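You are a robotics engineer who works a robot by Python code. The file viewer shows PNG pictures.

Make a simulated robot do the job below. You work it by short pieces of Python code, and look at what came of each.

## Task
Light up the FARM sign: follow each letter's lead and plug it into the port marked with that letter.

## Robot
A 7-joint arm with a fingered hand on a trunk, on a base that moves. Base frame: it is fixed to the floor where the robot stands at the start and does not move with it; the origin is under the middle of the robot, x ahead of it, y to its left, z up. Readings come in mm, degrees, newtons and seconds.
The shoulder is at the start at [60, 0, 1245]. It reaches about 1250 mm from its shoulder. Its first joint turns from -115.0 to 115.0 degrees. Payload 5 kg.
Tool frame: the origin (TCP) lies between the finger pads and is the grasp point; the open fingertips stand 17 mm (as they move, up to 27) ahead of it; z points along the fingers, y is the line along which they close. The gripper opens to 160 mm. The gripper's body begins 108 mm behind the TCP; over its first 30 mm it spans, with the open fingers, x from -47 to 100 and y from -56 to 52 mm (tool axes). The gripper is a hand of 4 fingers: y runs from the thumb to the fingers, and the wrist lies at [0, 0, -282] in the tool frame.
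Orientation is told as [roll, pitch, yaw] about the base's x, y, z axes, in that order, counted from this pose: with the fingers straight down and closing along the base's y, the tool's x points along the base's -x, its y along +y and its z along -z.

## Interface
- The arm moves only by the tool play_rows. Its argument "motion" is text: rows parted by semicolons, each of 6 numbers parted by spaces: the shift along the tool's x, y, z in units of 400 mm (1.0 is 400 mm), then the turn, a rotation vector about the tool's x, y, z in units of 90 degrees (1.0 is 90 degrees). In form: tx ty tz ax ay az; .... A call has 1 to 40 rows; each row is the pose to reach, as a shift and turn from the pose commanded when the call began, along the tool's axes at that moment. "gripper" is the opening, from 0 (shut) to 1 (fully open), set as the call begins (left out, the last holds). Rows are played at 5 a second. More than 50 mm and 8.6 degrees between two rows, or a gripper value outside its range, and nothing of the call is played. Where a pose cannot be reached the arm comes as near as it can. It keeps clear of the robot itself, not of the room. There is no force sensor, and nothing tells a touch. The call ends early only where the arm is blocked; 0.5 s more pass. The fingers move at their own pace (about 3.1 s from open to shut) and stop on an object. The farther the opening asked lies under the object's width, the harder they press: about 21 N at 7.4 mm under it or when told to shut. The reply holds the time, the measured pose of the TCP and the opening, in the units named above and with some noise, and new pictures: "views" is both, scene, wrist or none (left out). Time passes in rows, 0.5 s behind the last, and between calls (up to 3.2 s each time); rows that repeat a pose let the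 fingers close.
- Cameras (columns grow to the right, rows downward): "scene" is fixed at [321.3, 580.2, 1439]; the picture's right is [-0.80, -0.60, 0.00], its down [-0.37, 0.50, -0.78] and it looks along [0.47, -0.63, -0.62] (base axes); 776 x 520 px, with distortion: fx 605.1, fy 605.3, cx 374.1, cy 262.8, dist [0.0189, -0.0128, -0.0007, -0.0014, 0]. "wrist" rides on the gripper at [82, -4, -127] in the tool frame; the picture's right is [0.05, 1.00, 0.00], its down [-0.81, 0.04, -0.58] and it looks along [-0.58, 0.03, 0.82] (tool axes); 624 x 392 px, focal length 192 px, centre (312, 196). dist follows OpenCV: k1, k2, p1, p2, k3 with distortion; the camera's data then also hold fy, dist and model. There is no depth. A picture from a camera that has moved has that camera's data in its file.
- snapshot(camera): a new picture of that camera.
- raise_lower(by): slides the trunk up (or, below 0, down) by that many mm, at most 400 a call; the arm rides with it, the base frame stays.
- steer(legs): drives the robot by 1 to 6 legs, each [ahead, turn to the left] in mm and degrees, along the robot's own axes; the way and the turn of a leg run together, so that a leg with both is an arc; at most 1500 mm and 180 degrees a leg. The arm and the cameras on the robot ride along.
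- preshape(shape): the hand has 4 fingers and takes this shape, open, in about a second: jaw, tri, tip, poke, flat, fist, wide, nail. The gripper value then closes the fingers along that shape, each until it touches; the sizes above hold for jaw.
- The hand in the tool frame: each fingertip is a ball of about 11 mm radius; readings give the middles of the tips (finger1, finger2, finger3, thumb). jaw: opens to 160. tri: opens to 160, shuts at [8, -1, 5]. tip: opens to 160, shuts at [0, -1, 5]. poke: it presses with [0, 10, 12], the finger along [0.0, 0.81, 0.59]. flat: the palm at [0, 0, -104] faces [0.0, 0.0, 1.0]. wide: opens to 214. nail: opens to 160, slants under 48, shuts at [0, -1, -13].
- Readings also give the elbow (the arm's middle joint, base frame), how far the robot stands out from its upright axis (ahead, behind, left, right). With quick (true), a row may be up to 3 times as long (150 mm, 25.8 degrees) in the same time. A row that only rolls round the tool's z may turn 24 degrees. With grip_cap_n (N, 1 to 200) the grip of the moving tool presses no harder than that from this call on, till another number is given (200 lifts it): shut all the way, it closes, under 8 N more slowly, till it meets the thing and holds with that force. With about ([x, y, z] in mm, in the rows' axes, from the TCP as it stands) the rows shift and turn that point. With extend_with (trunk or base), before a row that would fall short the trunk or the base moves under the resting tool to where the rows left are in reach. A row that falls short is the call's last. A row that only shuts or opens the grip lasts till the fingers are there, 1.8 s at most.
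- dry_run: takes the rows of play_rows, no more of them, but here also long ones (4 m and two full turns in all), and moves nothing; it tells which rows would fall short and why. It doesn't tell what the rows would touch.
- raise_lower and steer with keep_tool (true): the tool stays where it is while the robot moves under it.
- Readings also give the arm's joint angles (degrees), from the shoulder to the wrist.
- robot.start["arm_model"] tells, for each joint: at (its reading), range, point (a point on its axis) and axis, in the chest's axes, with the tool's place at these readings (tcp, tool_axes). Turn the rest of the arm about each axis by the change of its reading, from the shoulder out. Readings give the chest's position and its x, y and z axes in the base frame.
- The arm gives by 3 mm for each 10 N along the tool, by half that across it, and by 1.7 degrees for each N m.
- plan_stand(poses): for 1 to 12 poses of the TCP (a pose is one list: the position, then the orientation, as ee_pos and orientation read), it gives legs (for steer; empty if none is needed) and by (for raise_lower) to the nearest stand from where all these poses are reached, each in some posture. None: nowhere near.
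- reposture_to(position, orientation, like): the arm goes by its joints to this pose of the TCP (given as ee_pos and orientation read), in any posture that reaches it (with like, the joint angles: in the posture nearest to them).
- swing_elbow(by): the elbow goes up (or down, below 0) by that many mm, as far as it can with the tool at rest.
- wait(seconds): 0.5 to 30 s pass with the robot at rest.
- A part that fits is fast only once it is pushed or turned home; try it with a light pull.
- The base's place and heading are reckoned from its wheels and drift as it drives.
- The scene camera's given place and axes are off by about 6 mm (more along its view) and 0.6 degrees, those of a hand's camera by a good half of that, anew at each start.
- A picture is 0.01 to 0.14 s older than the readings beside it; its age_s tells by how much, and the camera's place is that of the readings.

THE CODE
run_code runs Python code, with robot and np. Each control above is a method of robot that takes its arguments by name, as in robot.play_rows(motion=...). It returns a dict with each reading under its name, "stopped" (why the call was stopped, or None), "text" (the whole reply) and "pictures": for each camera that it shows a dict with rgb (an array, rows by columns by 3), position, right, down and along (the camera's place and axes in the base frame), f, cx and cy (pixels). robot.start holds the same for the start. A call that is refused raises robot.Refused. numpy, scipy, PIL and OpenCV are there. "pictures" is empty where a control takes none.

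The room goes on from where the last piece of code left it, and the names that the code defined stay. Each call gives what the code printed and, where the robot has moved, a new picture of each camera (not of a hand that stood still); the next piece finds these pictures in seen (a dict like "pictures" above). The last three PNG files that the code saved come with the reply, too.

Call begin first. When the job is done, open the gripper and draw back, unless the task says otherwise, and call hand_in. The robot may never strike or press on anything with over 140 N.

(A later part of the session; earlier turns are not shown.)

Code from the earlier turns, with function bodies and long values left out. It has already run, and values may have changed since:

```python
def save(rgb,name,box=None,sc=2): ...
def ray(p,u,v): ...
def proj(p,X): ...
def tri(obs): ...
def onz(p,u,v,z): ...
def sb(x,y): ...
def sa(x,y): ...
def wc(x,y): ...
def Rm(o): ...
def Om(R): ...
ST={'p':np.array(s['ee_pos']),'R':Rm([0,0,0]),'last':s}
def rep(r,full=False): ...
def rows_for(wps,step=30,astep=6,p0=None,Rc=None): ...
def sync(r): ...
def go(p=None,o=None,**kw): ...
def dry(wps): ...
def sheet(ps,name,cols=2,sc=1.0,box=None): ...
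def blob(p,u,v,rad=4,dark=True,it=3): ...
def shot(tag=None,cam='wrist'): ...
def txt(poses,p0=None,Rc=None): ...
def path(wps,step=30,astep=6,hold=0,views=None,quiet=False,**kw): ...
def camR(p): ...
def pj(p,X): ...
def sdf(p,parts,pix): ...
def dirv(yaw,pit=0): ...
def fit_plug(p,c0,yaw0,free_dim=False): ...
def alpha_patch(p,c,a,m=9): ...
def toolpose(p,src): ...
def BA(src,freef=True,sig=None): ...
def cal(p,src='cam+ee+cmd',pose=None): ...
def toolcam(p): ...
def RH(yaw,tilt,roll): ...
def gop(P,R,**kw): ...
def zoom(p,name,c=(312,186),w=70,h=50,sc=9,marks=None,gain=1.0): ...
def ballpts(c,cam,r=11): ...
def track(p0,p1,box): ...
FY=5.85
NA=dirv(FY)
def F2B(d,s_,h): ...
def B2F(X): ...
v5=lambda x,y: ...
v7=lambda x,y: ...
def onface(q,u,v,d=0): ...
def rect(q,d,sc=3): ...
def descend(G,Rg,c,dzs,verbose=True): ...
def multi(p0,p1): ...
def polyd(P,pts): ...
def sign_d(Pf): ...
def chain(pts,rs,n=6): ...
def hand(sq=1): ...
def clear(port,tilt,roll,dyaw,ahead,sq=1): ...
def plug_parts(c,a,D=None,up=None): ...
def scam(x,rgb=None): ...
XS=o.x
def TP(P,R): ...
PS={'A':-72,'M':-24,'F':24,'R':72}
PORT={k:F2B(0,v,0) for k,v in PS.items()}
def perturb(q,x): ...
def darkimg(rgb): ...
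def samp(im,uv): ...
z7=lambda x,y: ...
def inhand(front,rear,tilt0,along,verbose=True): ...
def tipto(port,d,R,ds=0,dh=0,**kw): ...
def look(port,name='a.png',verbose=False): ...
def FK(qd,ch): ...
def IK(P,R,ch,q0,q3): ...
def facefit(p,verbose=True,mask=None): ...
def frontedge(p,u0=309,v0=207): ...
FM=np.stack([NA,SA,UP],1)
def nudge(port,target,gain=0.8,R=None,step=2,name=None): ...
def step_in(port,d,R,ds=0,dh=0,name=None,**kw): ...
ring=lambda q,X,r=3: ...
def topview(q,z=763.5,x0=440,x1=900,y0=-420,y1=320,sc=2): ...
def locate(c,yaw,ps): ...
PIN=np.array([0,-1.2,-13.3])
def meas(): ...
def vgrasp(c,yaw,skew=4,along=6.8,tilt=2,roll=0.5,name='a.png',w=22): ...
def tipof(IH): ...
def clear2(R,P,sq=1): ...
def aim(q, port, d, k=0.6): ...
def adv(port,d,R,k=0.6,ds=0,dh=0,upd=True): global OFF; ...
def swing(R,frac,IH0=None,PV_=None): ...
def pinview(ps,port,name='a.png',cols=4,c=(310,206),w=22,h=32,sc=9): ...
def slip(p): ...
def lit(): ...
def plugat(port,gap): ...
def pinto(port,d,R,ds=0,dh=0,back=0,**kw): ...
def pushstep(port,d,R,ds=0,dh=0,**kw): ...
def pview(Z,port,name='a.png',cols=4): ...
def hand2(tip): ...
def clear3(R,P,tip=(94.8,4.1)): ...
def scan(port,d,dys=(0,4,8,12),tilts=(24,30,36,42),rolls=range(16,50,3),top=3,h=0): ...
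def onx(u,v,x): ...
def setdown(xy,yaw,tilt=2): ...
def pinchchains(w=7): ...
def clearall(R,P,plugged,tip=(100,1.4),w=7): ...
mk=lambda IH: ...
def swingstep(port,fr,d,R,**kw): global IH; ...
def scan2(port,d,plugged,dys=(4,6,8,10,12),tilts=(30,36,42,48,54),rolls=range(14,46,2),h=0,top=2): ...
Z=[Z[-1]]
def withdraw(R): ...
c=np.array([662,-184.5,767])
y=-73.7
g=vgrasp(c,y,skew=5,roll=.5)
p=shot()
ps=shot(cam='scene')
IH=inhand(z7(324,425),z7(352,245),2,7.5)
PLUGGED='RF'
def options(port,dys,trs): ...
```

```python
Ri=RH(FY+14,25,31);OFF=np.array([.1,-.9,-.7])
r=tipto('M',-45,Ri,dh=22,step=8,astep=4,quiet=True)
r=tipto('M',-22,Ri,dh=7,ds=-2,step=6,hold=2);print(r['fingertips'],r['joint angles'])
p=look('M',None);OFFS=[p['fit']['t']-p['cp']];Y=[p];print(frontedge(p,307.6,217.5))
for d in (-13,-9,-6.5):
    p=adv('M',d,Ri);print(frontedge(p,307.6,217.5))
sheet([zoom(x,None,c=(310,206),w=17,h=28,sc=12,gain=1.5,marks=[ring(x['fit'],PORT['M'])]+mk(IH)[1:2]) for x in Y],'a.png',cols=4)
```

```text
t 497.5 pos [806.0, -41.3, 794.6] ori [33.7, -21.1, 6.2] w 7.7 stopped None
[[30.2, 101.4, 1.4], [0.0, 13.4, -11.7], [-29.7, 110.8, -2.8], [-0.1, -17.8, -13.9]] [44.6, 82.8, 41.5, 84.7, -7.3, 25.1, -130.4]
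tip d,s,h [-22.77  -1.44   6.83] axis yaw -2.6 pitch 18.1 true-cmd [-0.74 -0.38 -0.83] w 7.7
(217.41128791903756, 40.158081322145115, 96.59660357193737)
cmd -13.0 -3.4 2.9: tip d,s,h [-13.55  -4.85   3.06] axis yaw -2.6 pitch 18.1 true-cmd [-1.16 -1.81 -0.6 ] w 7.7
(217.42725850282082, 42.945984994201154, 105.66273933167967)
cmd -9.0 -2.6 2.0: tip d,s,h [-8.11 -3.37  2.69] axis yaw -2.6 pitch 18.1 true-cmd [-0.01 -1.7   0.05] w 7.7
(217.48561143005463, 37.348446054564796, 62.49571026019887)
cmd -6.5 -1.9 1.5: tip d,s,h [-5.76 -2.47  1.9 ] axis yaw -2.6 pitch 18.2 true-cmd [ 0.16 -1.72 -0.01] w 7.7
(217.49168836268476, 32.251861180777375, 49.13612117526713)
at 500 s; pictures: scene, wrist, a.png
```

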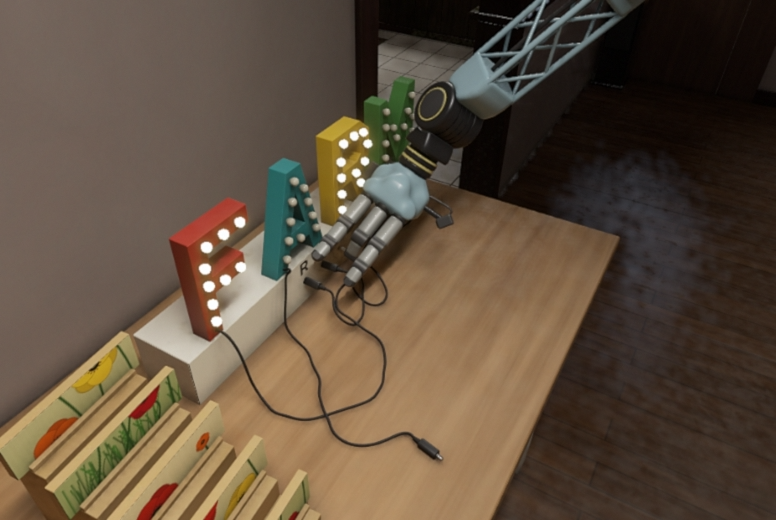

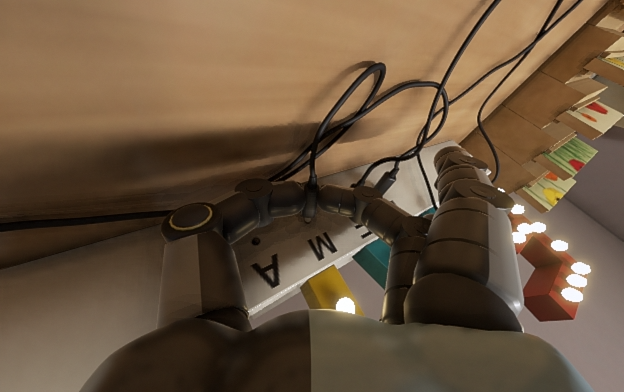

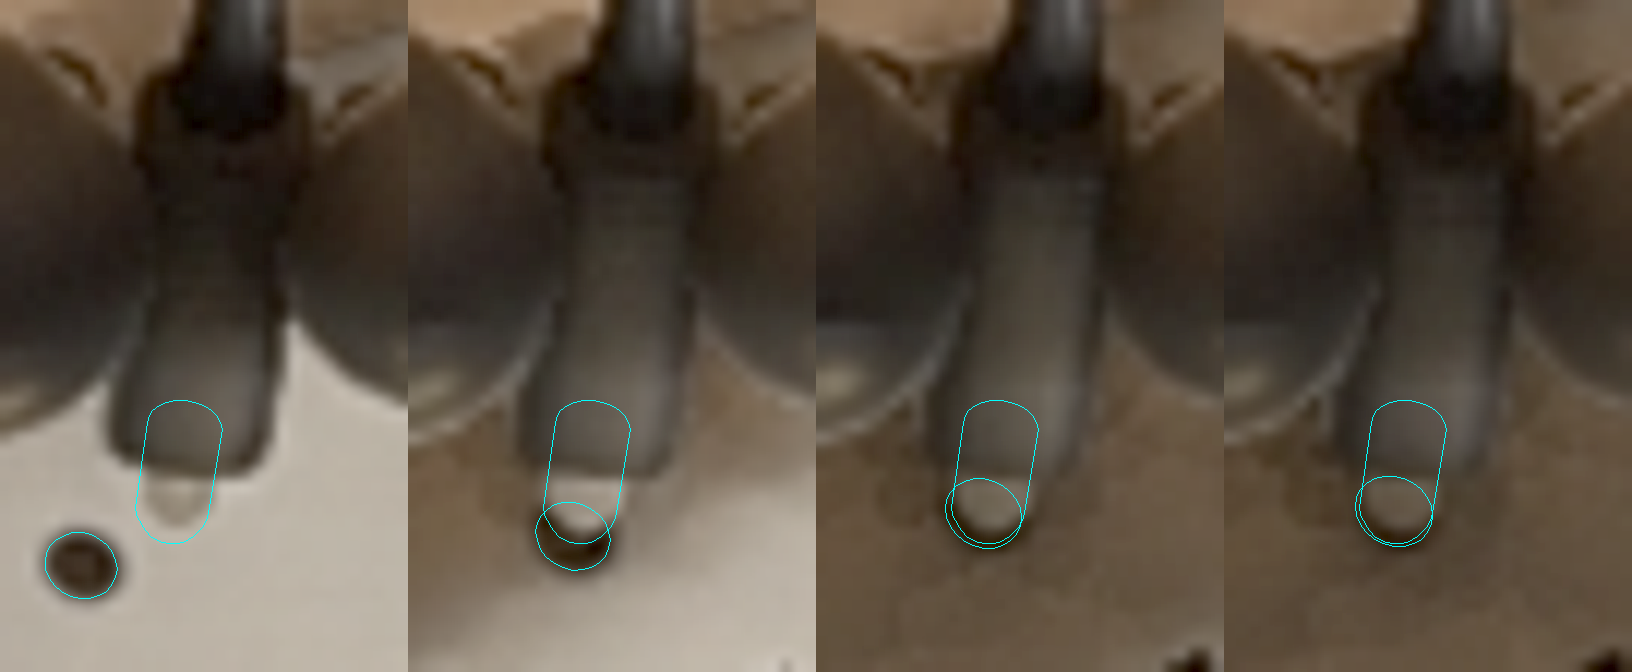

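```python
ref=Y[-1]
for d in (-4.5,-3,-1.8,-.6):
    p=adv('M',d,Ri,ds=-.45,dh=.25,upd=d<-2);print('   slip',slip(p),frontedge(p,307.6,217.5)[0].round(2),((p['ee']-p['cp'])@FM).round(1))
sheet([zoom(x,None,c=(310,206),w=17,h=28,sc=12,gain=1.8,marks=[ring(x['fit'],PORT['M'])]) for x in Y[-4:]],'a.png',cols=4)
```

```text
cmd -4.5 -1.8 1.3: tip d,s,h [-4.53 -1.81  1.76] axis yaw -2.7 pitch 18.1 true-cmd [-0.49 -1.35  0.21] w 7.7
   slip [-0.1  -0.12] 217.49 [-0.2 -0.5  0.5]
cmd -3.0 -1.3 0.9: tip d,s,h [-2.48 -1.72  1.59] axis yaw -2.7 pitch 18.1 true-cmd [ 0.1  -1.62  0.48] w 7.7
   slip [-0.11  0.07] 217.48 [ 0.  -0.6  0.3]
cmd -1.8 -1.0 0.7: tip d,s,h [-1.18 -0.83  1.03] axis yaw -2.6 pitch 18.1 true-cmd [ 0.3  -1.35  0.44] w 7.8
   slip [-0.2   0.17] 216.53 [-0.2 -0.9  1.5]
cmd -0.6 -0.6 0.4: tip d,s,h [-0.78 -0.65  0.63] axis yaw -2.6 pitch 18.2 true-cmd [-0.47 -1.62  0.3 ] w 7.8
   slip [-0.24  0.22] 216.58 [-0.2 -0.   0.2]
at 502 s; pictures: scene, wrist, a.png
```

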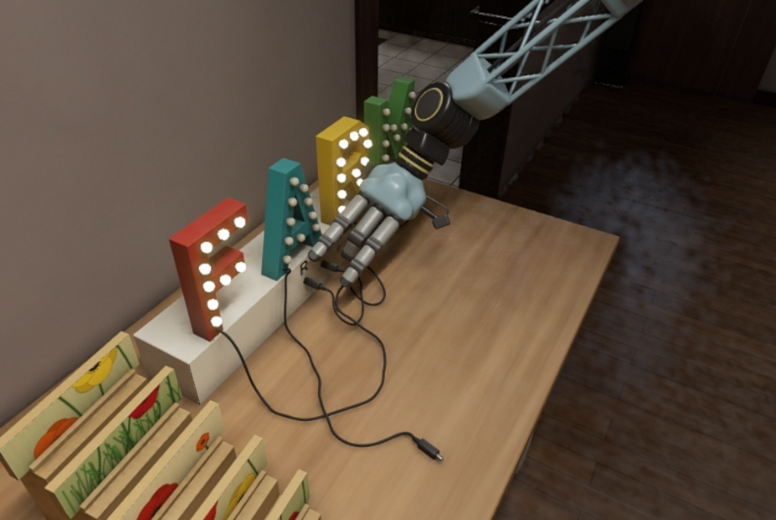

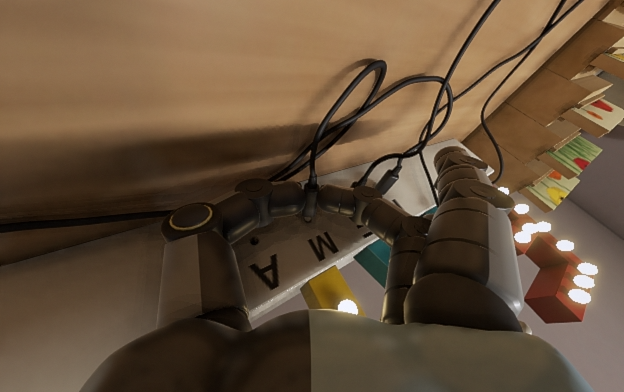

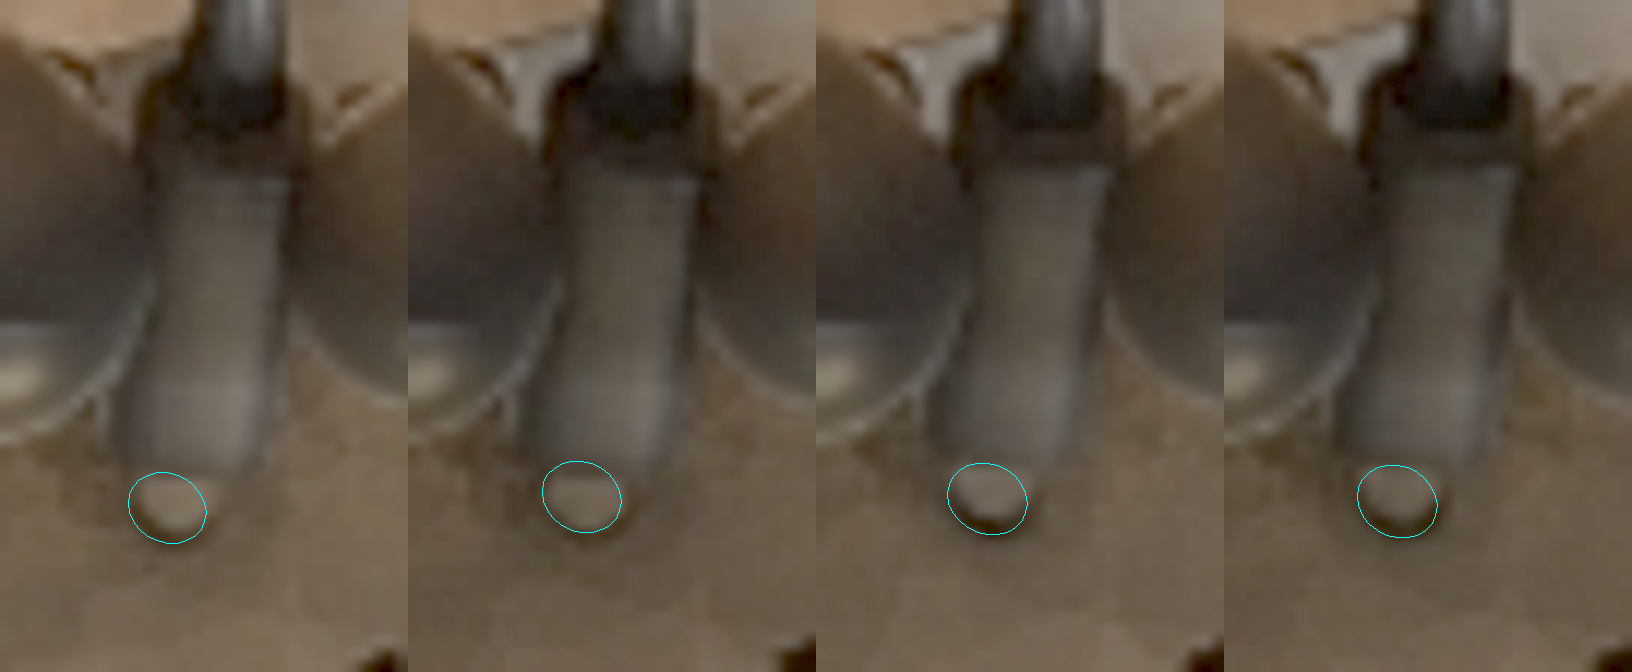

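```python
for d in (.6,1.8):
    p=adv('M',d,Ri,ds=-.55,dh=.4,upd=False);print('   slip',slip(p),frontedge(p,307.6,217.5)[0].round(2),((p['ee']-p['cp'])@FM).round(1))
sheet([zoom(x,None,c=(310,206),w=17,h=28,sc=12,gain=1.8,marks=[ring(x['fit'],PORT['M'])]) for x in Y[-4:]],'a.png',cols=4)
```

```text
cmd 0.6 -0.6 0.4: tip d,s,h [ 0.54 -0.72  1.11] axis yaw -2.7 pitch 18.1 true-cmd [-0.35 -1.72  0.81] w 7.8
   slip [-0.15  0.41] 216.48 [ 0.1 -0.1  1.2]
cmd 1.8 -0.6 0.4: tip d,s,h [ 1.92 -0.41  0.09] axis yaw -2.7 pitch 18.1 true-cmd [-0.2  -1.39 -0.22] w 7.8
   slip [-0.23  0.18] 216.53 [-0.  -0.2 -0.3]
at 504 s; pictures: scene, wrist, a.png
```

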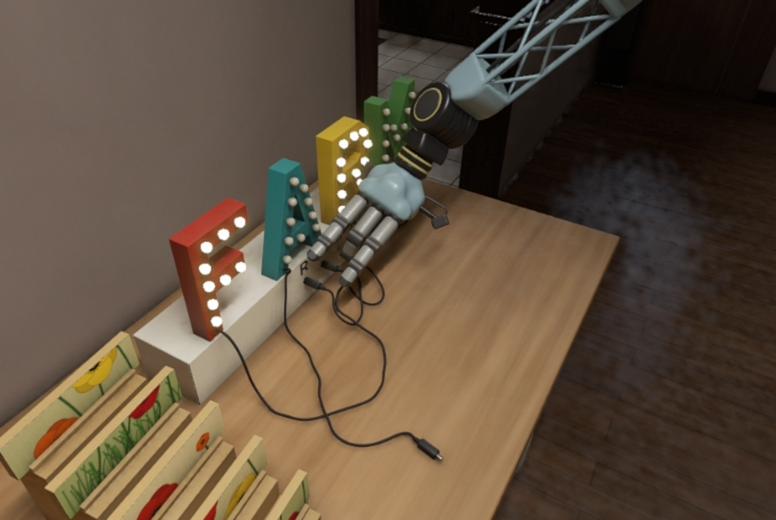

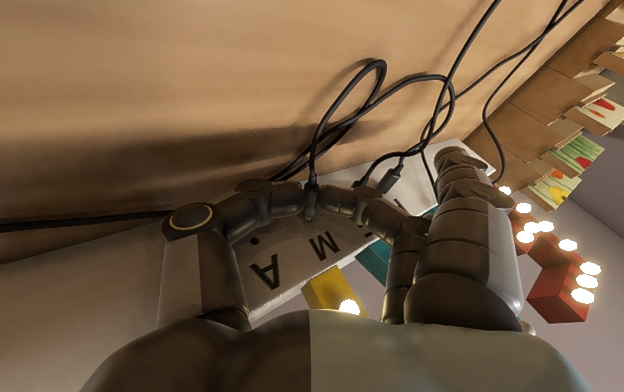

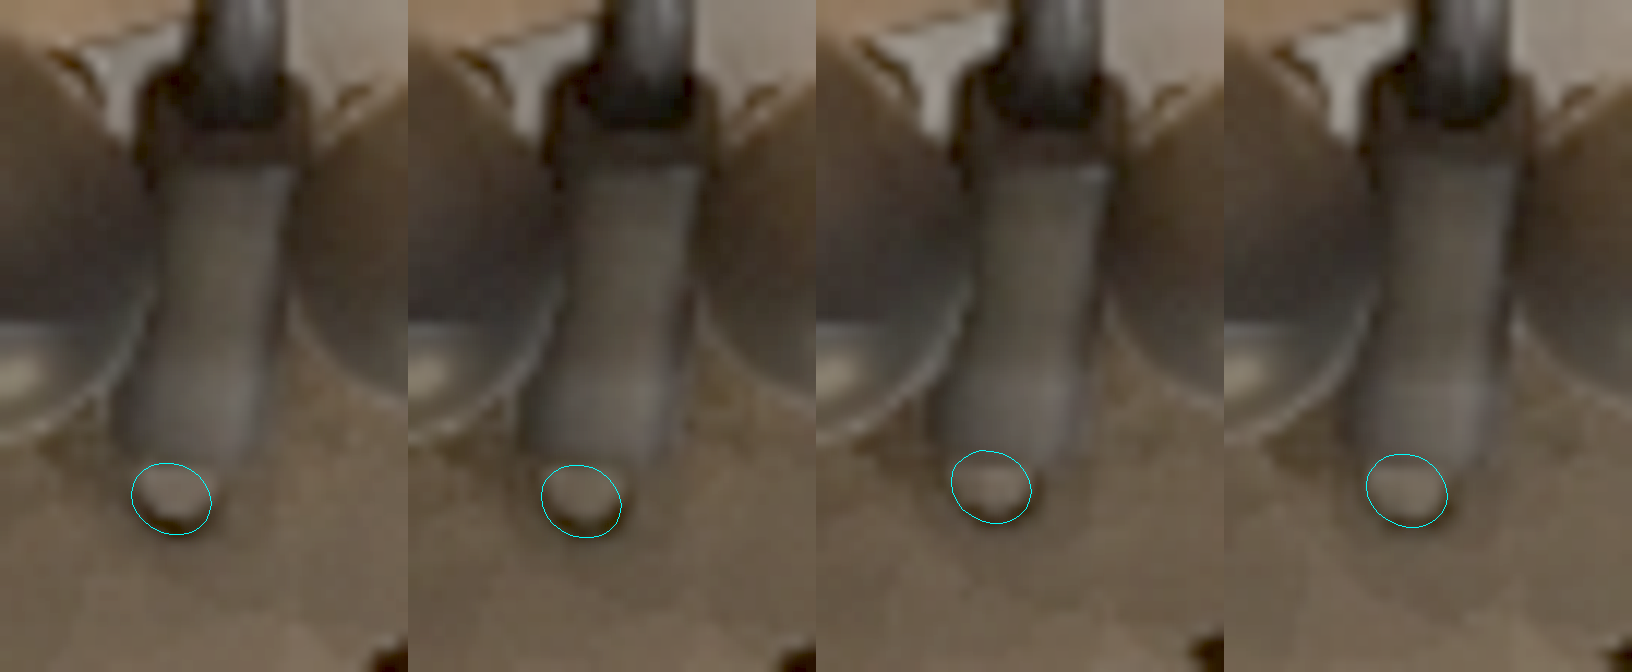

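```python
p=adv('M',2.8,Ri,ds=-.4,dh=.4,upd=False);print('   slip',slip(p),((p['ee']-p['cp'])@FM).round(1))
IH0=IH;PV=IH0[0]-7*IH0[1]+2*IH0[2]
for fr,d in ((.15,3),(.33,3.2),(.5,3.5),(.7,4.1)):
    swingstep('M',fr,d,Ri,ds=-.3,dh=.4)
pinview(Y[-4:],'M')
```

```text
cmd 2.8 -0.4 0.4: tip d,s,h [ 2.    0.08 -0.31] axis yaw -2.6 pitch 18.1 true-cmd [-1.14 -1.17 -0.64] w 7.8
   slip [-0.29  0.09] [-1.3  0.4 -0.8]
cmd 3.0 -0.3 0.4: tip d,s,h [2.81 0.34 0.04] axis yaw -2.3 pitch 15.4 true-cmd [-0.55 -0.94 -0.28] w 7.8
   slip [-0.02 -1.05] lag [-1.2 -0.3  0.4] [ 7.4  9.9  8.9  9.  12. ]
cmd 3.2 -0.3 0.4: tip d,s,h [ 2.52  0.57 -0.11] axis yaw -1.9 pitch 12.0 true-cmd [-1.07 -0.72 -0.39] w 7.8
   slip [ 0.48 -1.  ] lag [-1.6  0.  -0.5] [ 8.1 10.5  8.9 10.5 13. ]
cmd 3.5 -0.3 0.4: tip d,s,h [2.98 0.77 0.46] axis yaw -1.4 pitch 9.0 true-cmd [-0.92 -0.51  0.15] w 7.6
   slip [ 1.28 -1.28] lag [-1.4  0.5 -0.1] [ 7.8 10.3  8.4 12.5 14.4]
cmd 4.1 -0.3 0.4: tip d,s,h [ 3.63  1.07 -0.06] axis yaw -0.9 pitch 5.3 true-cmd [-0.9  -0.21 -0.35] w 7.5
   slip [ 1.98 -1.88] lag [-0.9  0.6 -0.8] [ 7.3  9.7  7.6 13.8 15.1]
at 507 s; pictures: scene, wrist, a.png
```

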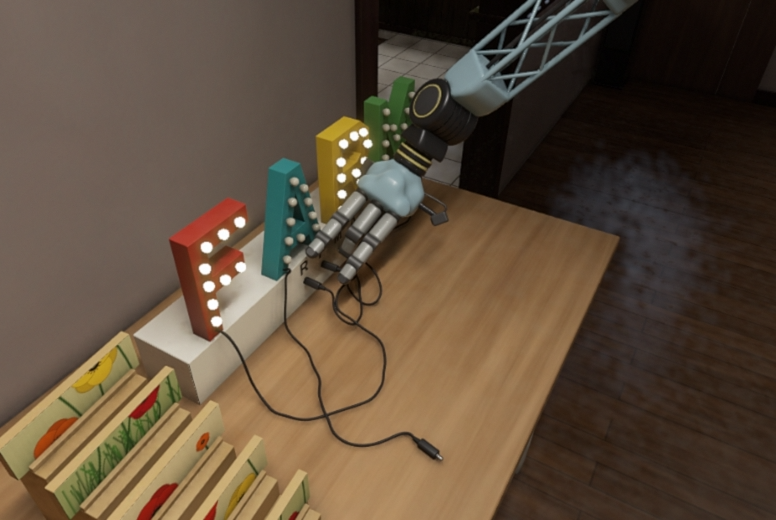

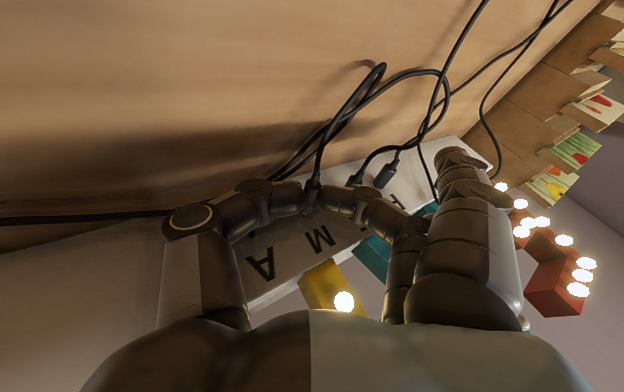

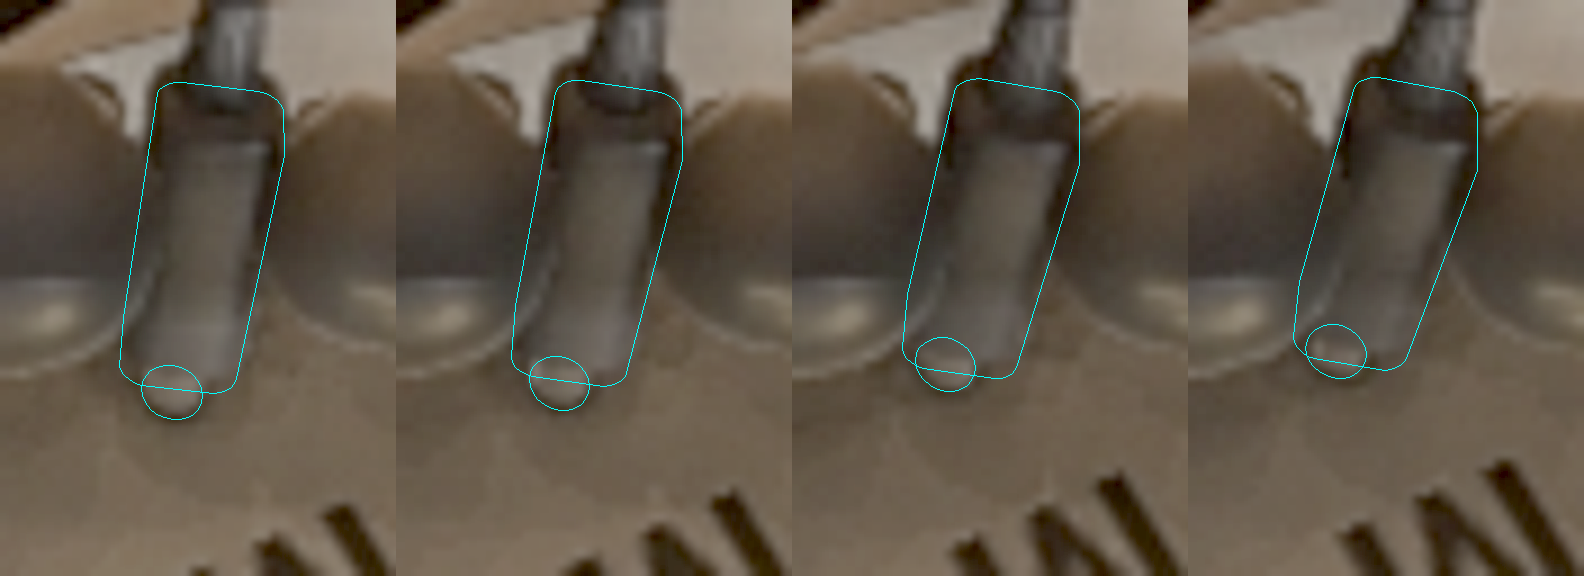

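```python
for fr,d in ((.87,4.7),(1,5.4)):
    swingstep('M',fr,d,Ri,ds=-.6,dh=.6)
r=go(grip_cap_n=9,gripper=0,hold=4);print(r['fingertips'])
ref=shot()
for d in (6.8,8.2):
    swingstep('M',1,d,Ri,ds=-.6,dh=.8)
pinview(Y[-4:],'M');print(lit())
```

```text
cmd 4.7 -0.6 0.6: tip d,s,h [4.17 1.01 0.35] axis yaw -0.5 pitch 2.2 true-cmd [-0.98  0.02 -0.15] w 7.3
   slip [ 2.66 -2.31] lag [-2.   1.   0.5] [ 6.7  9.2  6.9 15.7 16.7]
cmd 5.4 -0.6 0.6: tip d,s,h [ 5.    1.59 -0.52] axis yaw -0.2 pitch -0.1 true-cmd [-0.9   0.61 -1.03] w 7.4
   slip [ 3.04 -2.66] lag [-1.1  1.6 -2.2] [ 5.8  8.4  6.2 16.  16.6]
t 509.0 pos [831.7, -37.0, 795.7] ori [33.8, -21.1, 5.9] w 6.8 stopped None
[[29.6, 93.6, 4.2], [-0.3, 13.3, -12.6], [-30.6, 102.8, 2.2], [-0.1, -17.8, -13.9]]
cmd 6.8 -0.6 0.8: tip d,s,h [ 5.95  0.58 -0.53] axis yaw -0.2 pitch -0.1 true-cmd [-1.26 -0.46 -1.22] w 6.5
   slip [-0.61 -0.36] lag [-1.2  0.5 -1.5] [ 4.9  7.3  3.6 16.  17.4]
cmd 8.2 -0.6 0.8: tip d,s,h [ 6.63 -0.01 -0.64] axis yaw -0.1 pitch -0.1 true-cmd [-1.92 -1.15 -1.33] w 6.4
   slip [-1.01 -0.6 ] lag [-3.   0.2 -2.4] [ 4.1  6.6  3.1 15.9 17.7]
{'F': [253, 252, 252], 'A': [168, 153], 'R': [251, 251, 251], 'M': [134, 54]}
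at 510 s; pictures: scene, wrist, a.png
```

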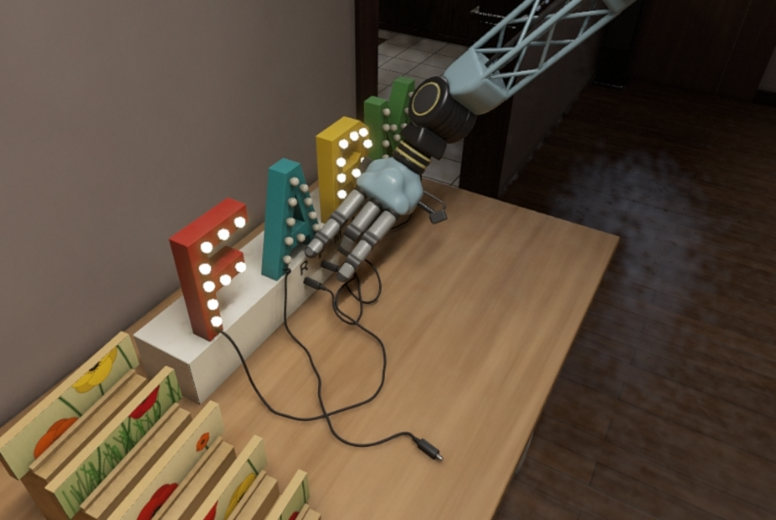

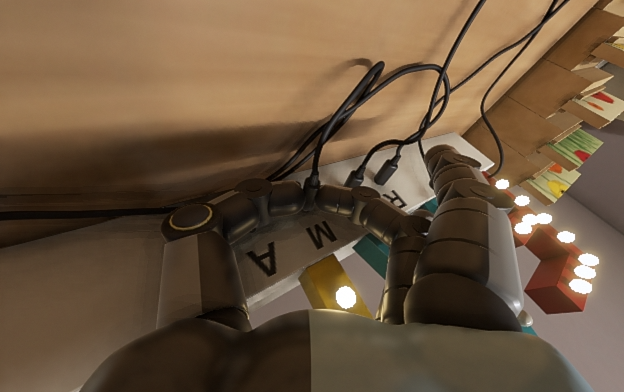

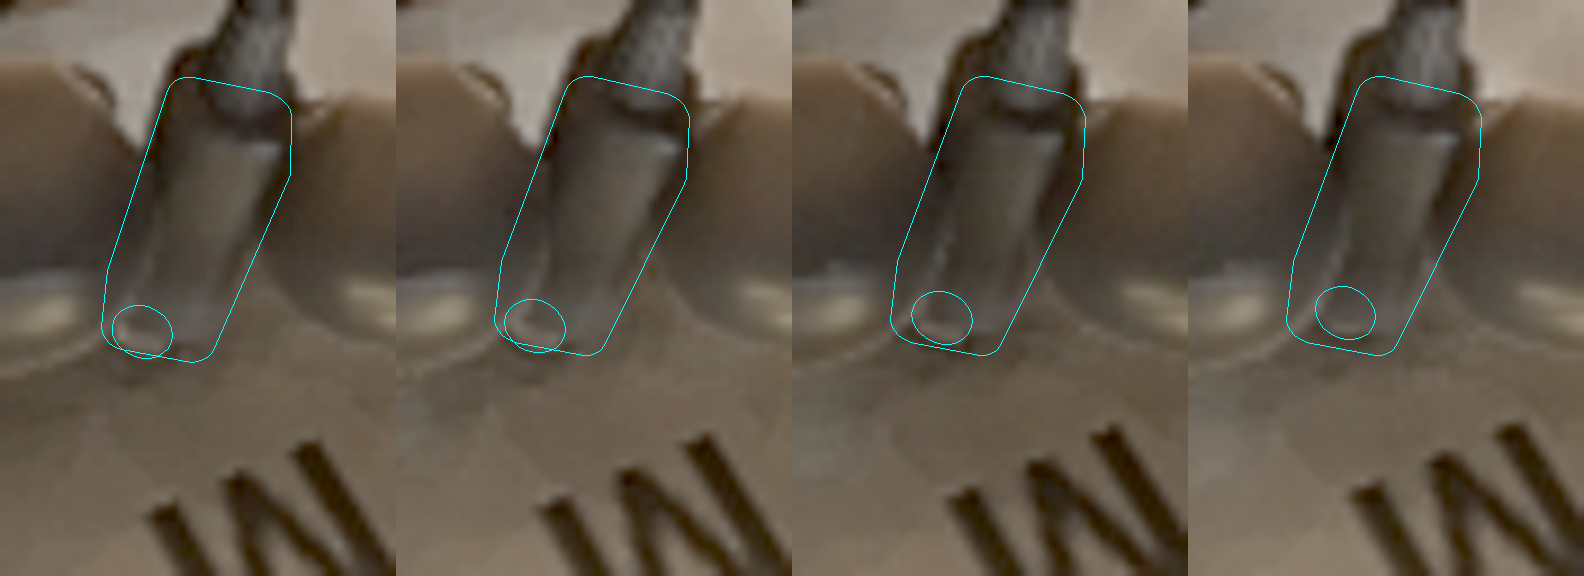

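```python
swingstep('M',1,9.2,Ri,ds=0,dh=2)
p=Y[-1]
sheet([zoom(p,None,c=(311,202),w=22,h=32,sc=9,gain=2,marks=m) for m in [None]+[[pj(p['fit'],P) for P in plug_parts(PORT['M']-NA*(13.25+gp),NA,up=-Ri[:,2])[:1]] for gp in (0,3,6)]],'a.png',cols=4)
print((p['ori']-Om(Ri)).round(1))
```

```text
cmd 9.2 0.0 2.0: tip d,s,h [ 7.31  0.23 -0.03] axis yaw -0.1 pitch -0.1 true-cmd [-2.19 -1.52 -1.93] w 6.4
   slip [-0.76 -0.55] lag [-2.9  0.2 -1.7] [ 3.5  6.   2.2 16.4 18. ]
[ 0.4  0.1 -0.5]
at 511 s; pictures: scene, wrist, a.png
```

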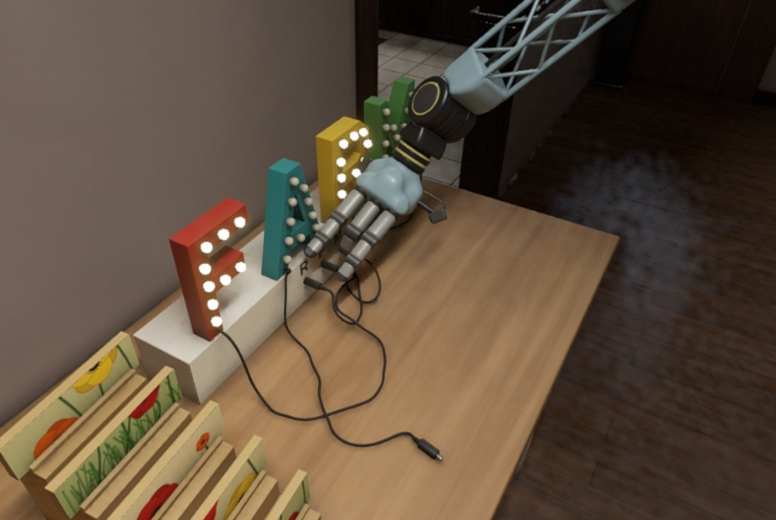

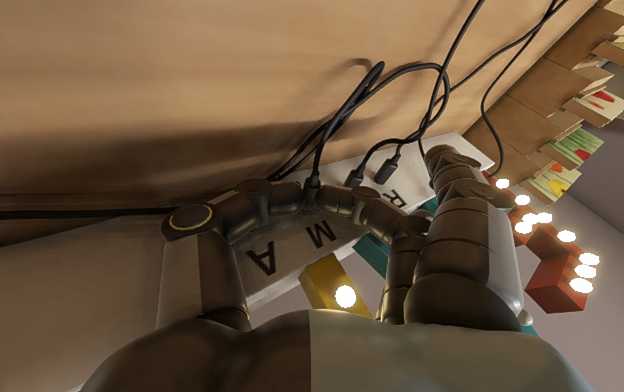

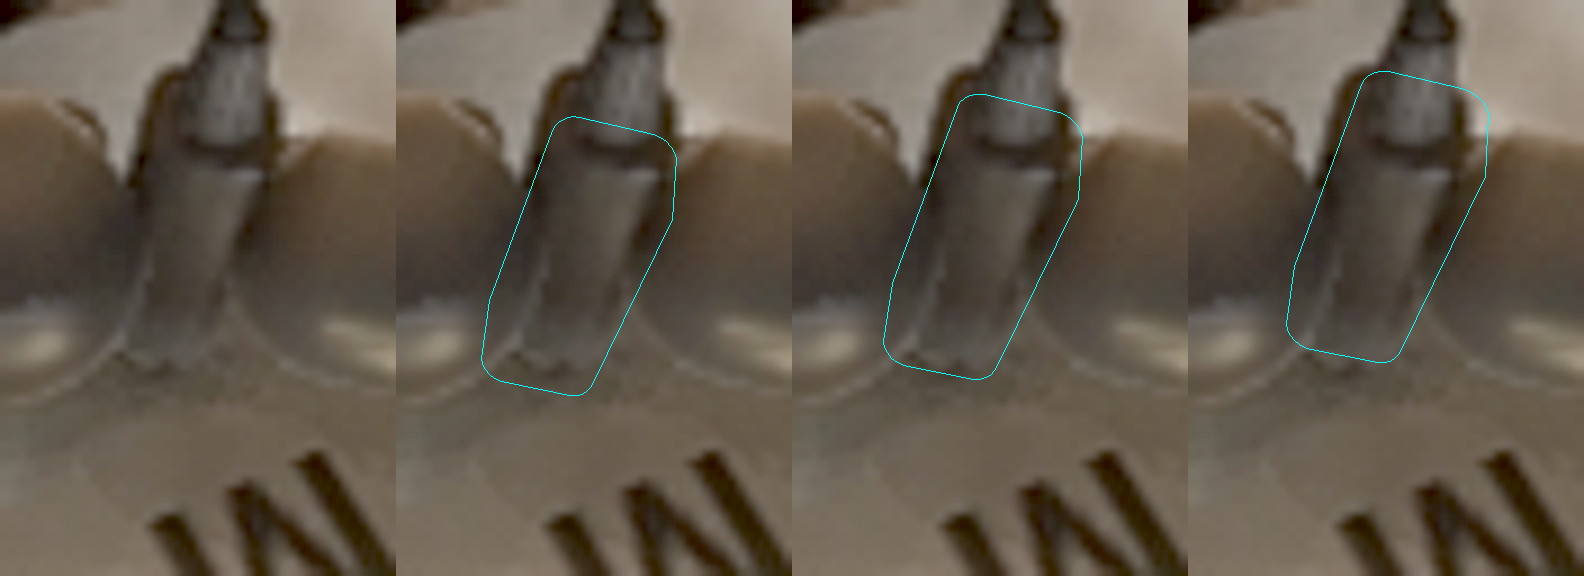

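```python
r=tipto('M',7.6,Ri,ds=-.6,dh=.8,step=2,hold=1,quiet=True)
r=go(gripper=14/160,hold=5);p1=shot();p1['fit']=facefit(p1)
r=robot.wait(seconds=1)
p2=shot();p2['fit']=facefit(p2)
sheet([zoom(x,None,c=(311,202),w=30,h=32,sc=9,gain=2,marks=[pj(x['fit'],P) for P in plug_parts(PORT['M']-NA*(13.25+5),NA,up=-Ri[:,2])[:1]]) for x in (p,p1,p2)],'a.png',cols=3)
```

```text
t 513.3 pos [833.5, -36.5, 796.3] ori [33.8, -21.2, 5.9] w 14.5 stopped None
facefit [ 0.3  -0.71  0.02  0.05  0.01  0.05] n 3242 rms 0.061
facefit [ 0.27 -0.67  0.07  0.04  0.    0.03] n 3229 rms 0.064
at 516 s; pictures: scene, wrist, a.png
```

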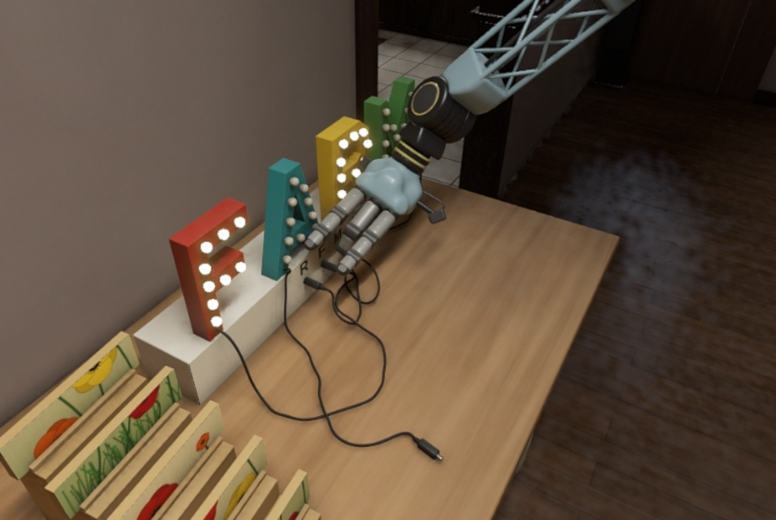

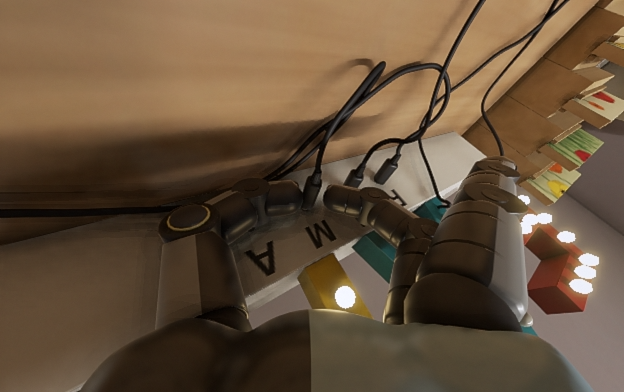

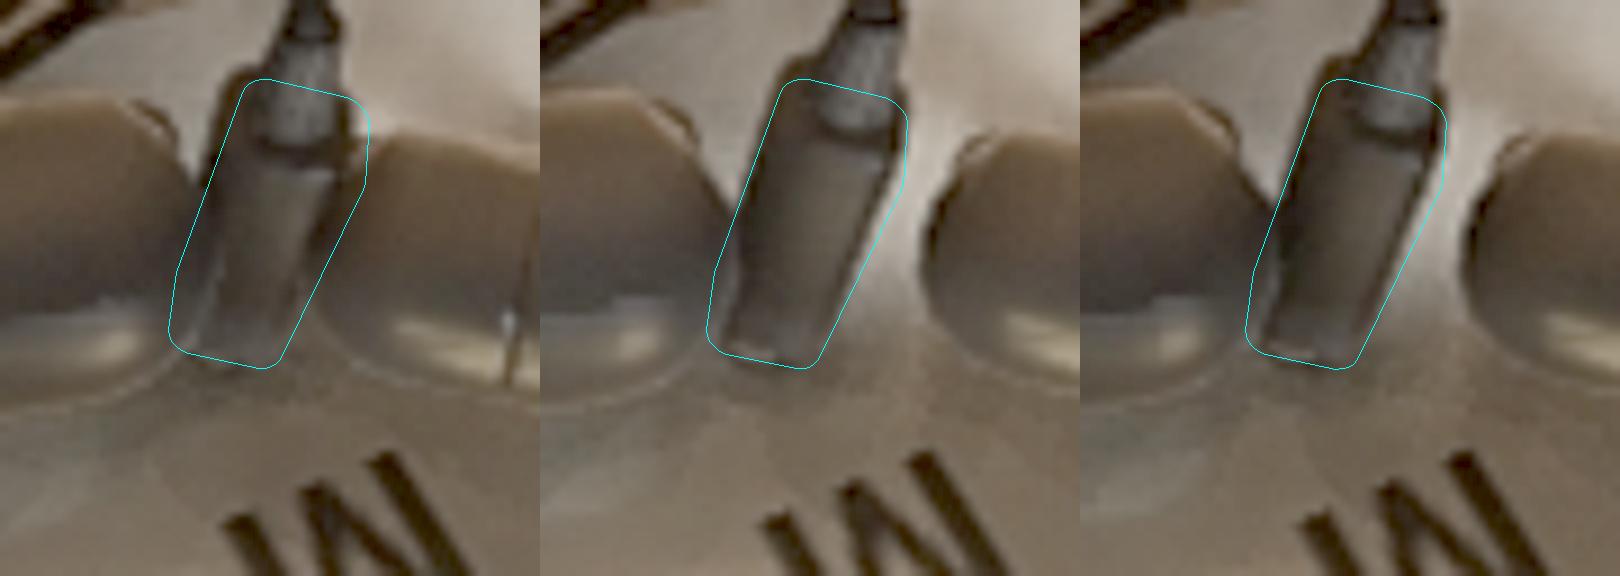

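```python
def pinchF(x): return (B2F(x['fit']['t']+x['fit']['R']@PIN)).round(1)
print(pinchF(p2))
W=[p2]
r=go(ST['p']-1.5*Ri[:,1],Ri,step=1,hold=1,gripper=17.5/160,quiet=True);x=shot();x['fit']=facefit(x,False);W.append(x);print(pinchF(x),r['grip_width'])
r=go(ST['p']-4*NA+1*Ri[:,2],Ri,step=1.5,hold=1,quiet=True);x=shot();x['fit']=facefit(x,False);W.append(x);print(pinchF(x))
sheet([zoom(x,None,c=(311,202),w=30,h=32,sc=9,gain=2,marks=[pj(x['fit'],P) for P in plug_parts(PORT['M']-NA*(13.25+5),NA,up=-Ri[:,2])[:1]]) for x in W],'a.png',cols=3)
```

```text
[-22.1 -26.8   4.4]
[-22.1 -29.    3.5] 16.9
[-24.8 -28.    4. ]
at 520 s; pictures: scene, wrist, a.png
```

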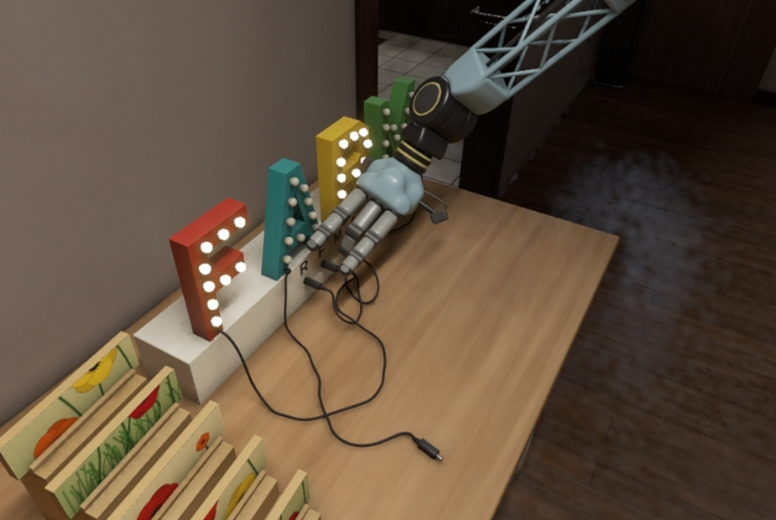

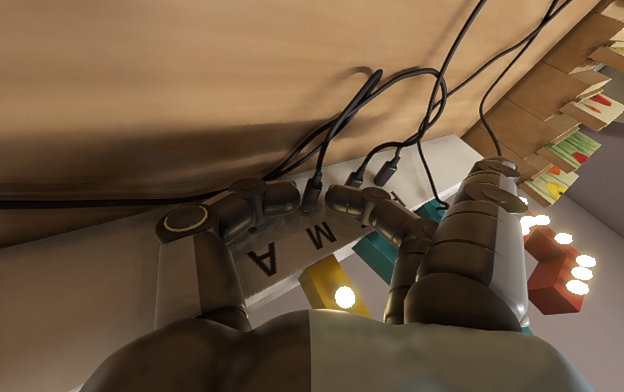

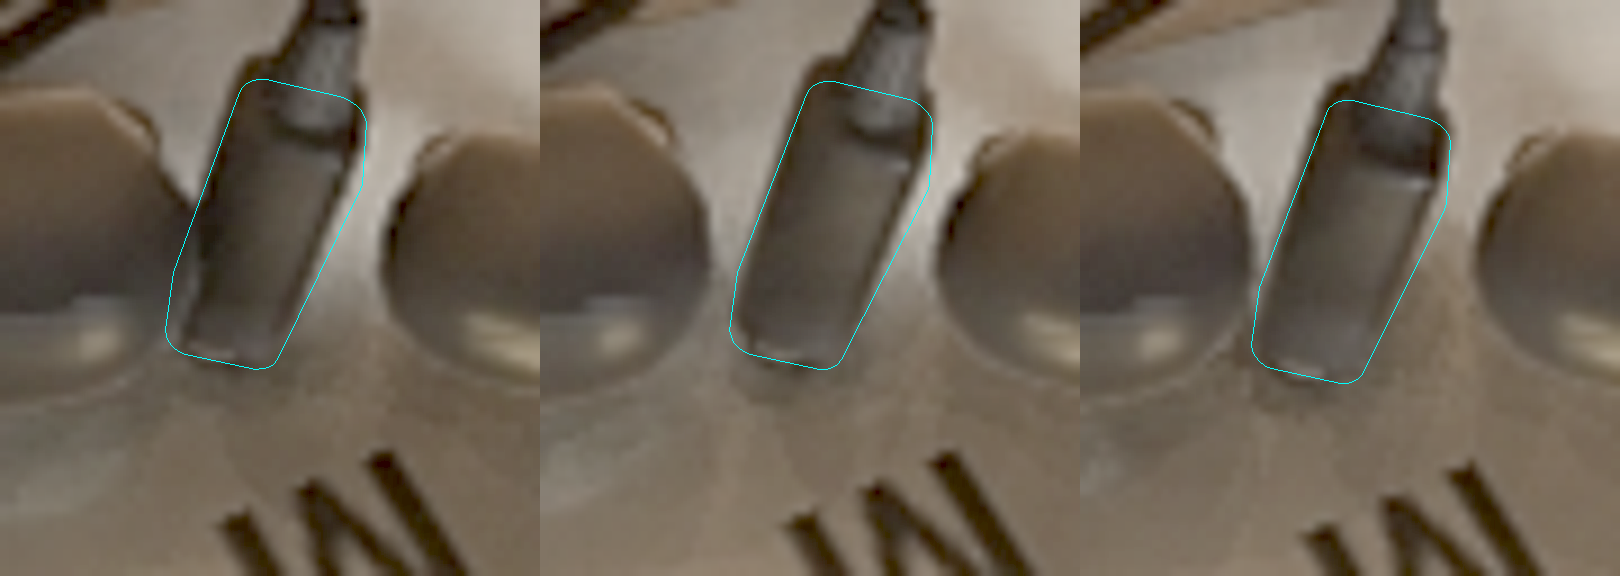

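```python
Rp=RH(FY+8,42,32);OFF=np.array([.2,-1.1,-.3])
r=go(gripper=25/160,hold=2,quiet=True)
r=pinto('M',-36,Ri,ds=-3,dh=3,step=4,quiet=True)
r=pinto('M',-39,Rp,ds=-1.5,dh=1,step=4,astep=3,hold=1);p0=shot()
r=pinto('M',-39,Rp,ds=-.5,dh=-1,step=4,hold=1);p1=shot();print(r['joint angles'])
for x in (p0,p1):
    q=facefit(x);x['fit']=q;print(pinchF(x))
sheet([zoom(x,None,c=(312,196),w=50,h=35,sc=7,gain=1.8,marks=[pj(x['fit'],P) for P in plug_parts(PORT['M']-NA*(13.25+6),NA,up=-Ri[:,2])[:1]]) for x in (p0,p1)],'a.png')
```

```text
t 524.1 pos [821.3, -38.4, 795.6] ori [40.2, -34.7, -11.8] w 22.7 stopped None
t 524.8 pos [821.2, -36.8, 793.0] ori [40.2, -34.7, -11.8] w 22.7 stopped None
[55.7, 92.4, 50.8, 93.9, -9.6, 2.3, -135.4]
facefit [-0.08 -0.96  0.02  0.    0.01  0.01] n 4377 rms 0.056
[-39.9 -25.4   1.3]
facefit [-0.17 -0.37  0.07  0.01 -0.01  0.  ] n 4375 rms 0.057
[-39.4 -23.6  -1.5]
at 525 s; pictures: scene, wrist, a.png
```

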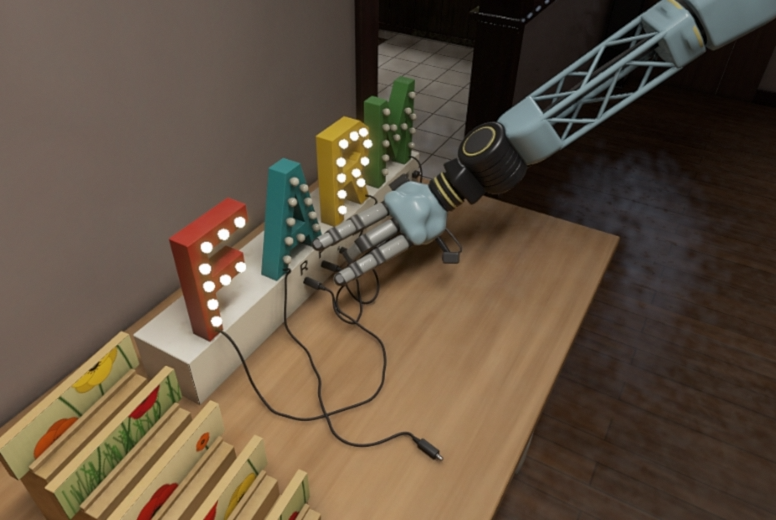

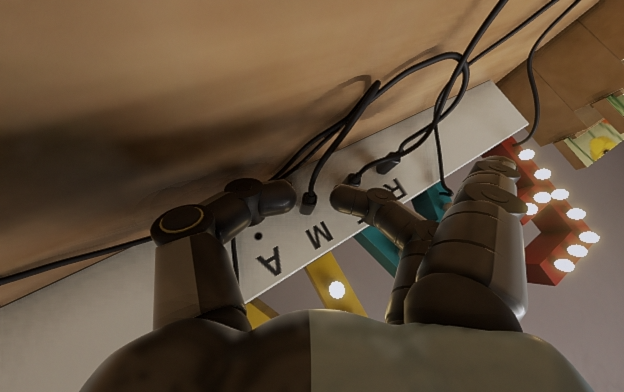

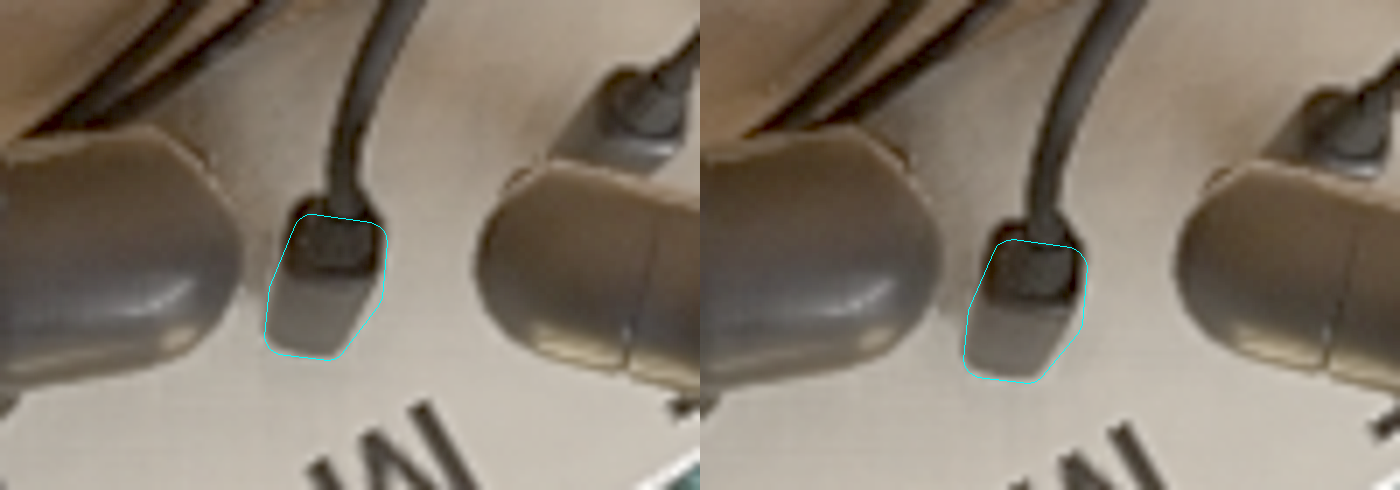

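```python
r=go(gripper=0,grip_cap_n=7,hold=10)
def pushrun(port,R,ds_list,ds=0,dh=0):
    for d in ds_list:
        Z.append(pushstep(port,d,R,ds=ds,dh=dh));x=Z[-1];print('    ',clearall(x['fit']['R'],x['fit']['t'],PLUGGED,x['tips'][2,1:],5),(x['ori']-Om(R)).round(1))
        if lit()[port][0]>240: break
Z=[]
pushrun('M',Rp,(-38,-36,-34,-32),ds=0,dh=0)
pview(Z[-4:],'M')
```

```text
t 528.5 pos [820.8, -37.1, 793.0] ori [40.2, -34.7, -11.9] w 3.4 stopped None
cmd -38 pinch [-39.8   0.1  -0.2] lag [-2.6  0.5 -1.3] fit-ee [ 0.9 -1.5  0.8] w 3.0 [0.1, 10.7, -10.3] [0.1, -17.1, -13.3] [-29.8, 94.7, 4.9] [133, 125]
     [11.4 15.6 15.6 10.8 13.4] [ 0.3  0.1 -0.2]
cmd -36 pinch [-38.4   0.5  -0.1] lag [-2.7  0.4 -1.3] fit-ee [ 0.4 -0.9  0.8] w 3.2 [0.6, 12.0, -12.0] [0.1, -17.1, -13.3] [-29.8, 94.7, 4.9] [134, 126]
     [10.6 14.6 14.6 10.9 12.8] [ 0.3  0.1 -0.2]
cmd -34 pinch [-37.2   0.6   0.1] lag [-3.2  1.2 -0.2] fit-ee [ 0.2 -1.7 -0.1] w 3.9 [0.6, 12.0, -12.0] [0.1, -17.1, -13.3] [-29.8, 94.7, 4.9] [134, 127]
     [ 9.8 13.4 13.4 11.1 12.5] [ 0.3  0.1 -0.3]
cmd -32 pinch [-36.3   0.7   0.2] lag [-5.3  1.5  0.5] fit-ee [ 1.1 -1.9 -0.7] w 4.1 [0.6, 12.0, -12.0] [-0.5, -17.6, -13.6] [-29.8, 94.7, 4.9] [135, 127]
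     [ 9.3 12.7 12.7 11.2 12.3] [ 0.3  0.1 -0.3]
at 531 s; pictures: scene, wrist, a.png
```

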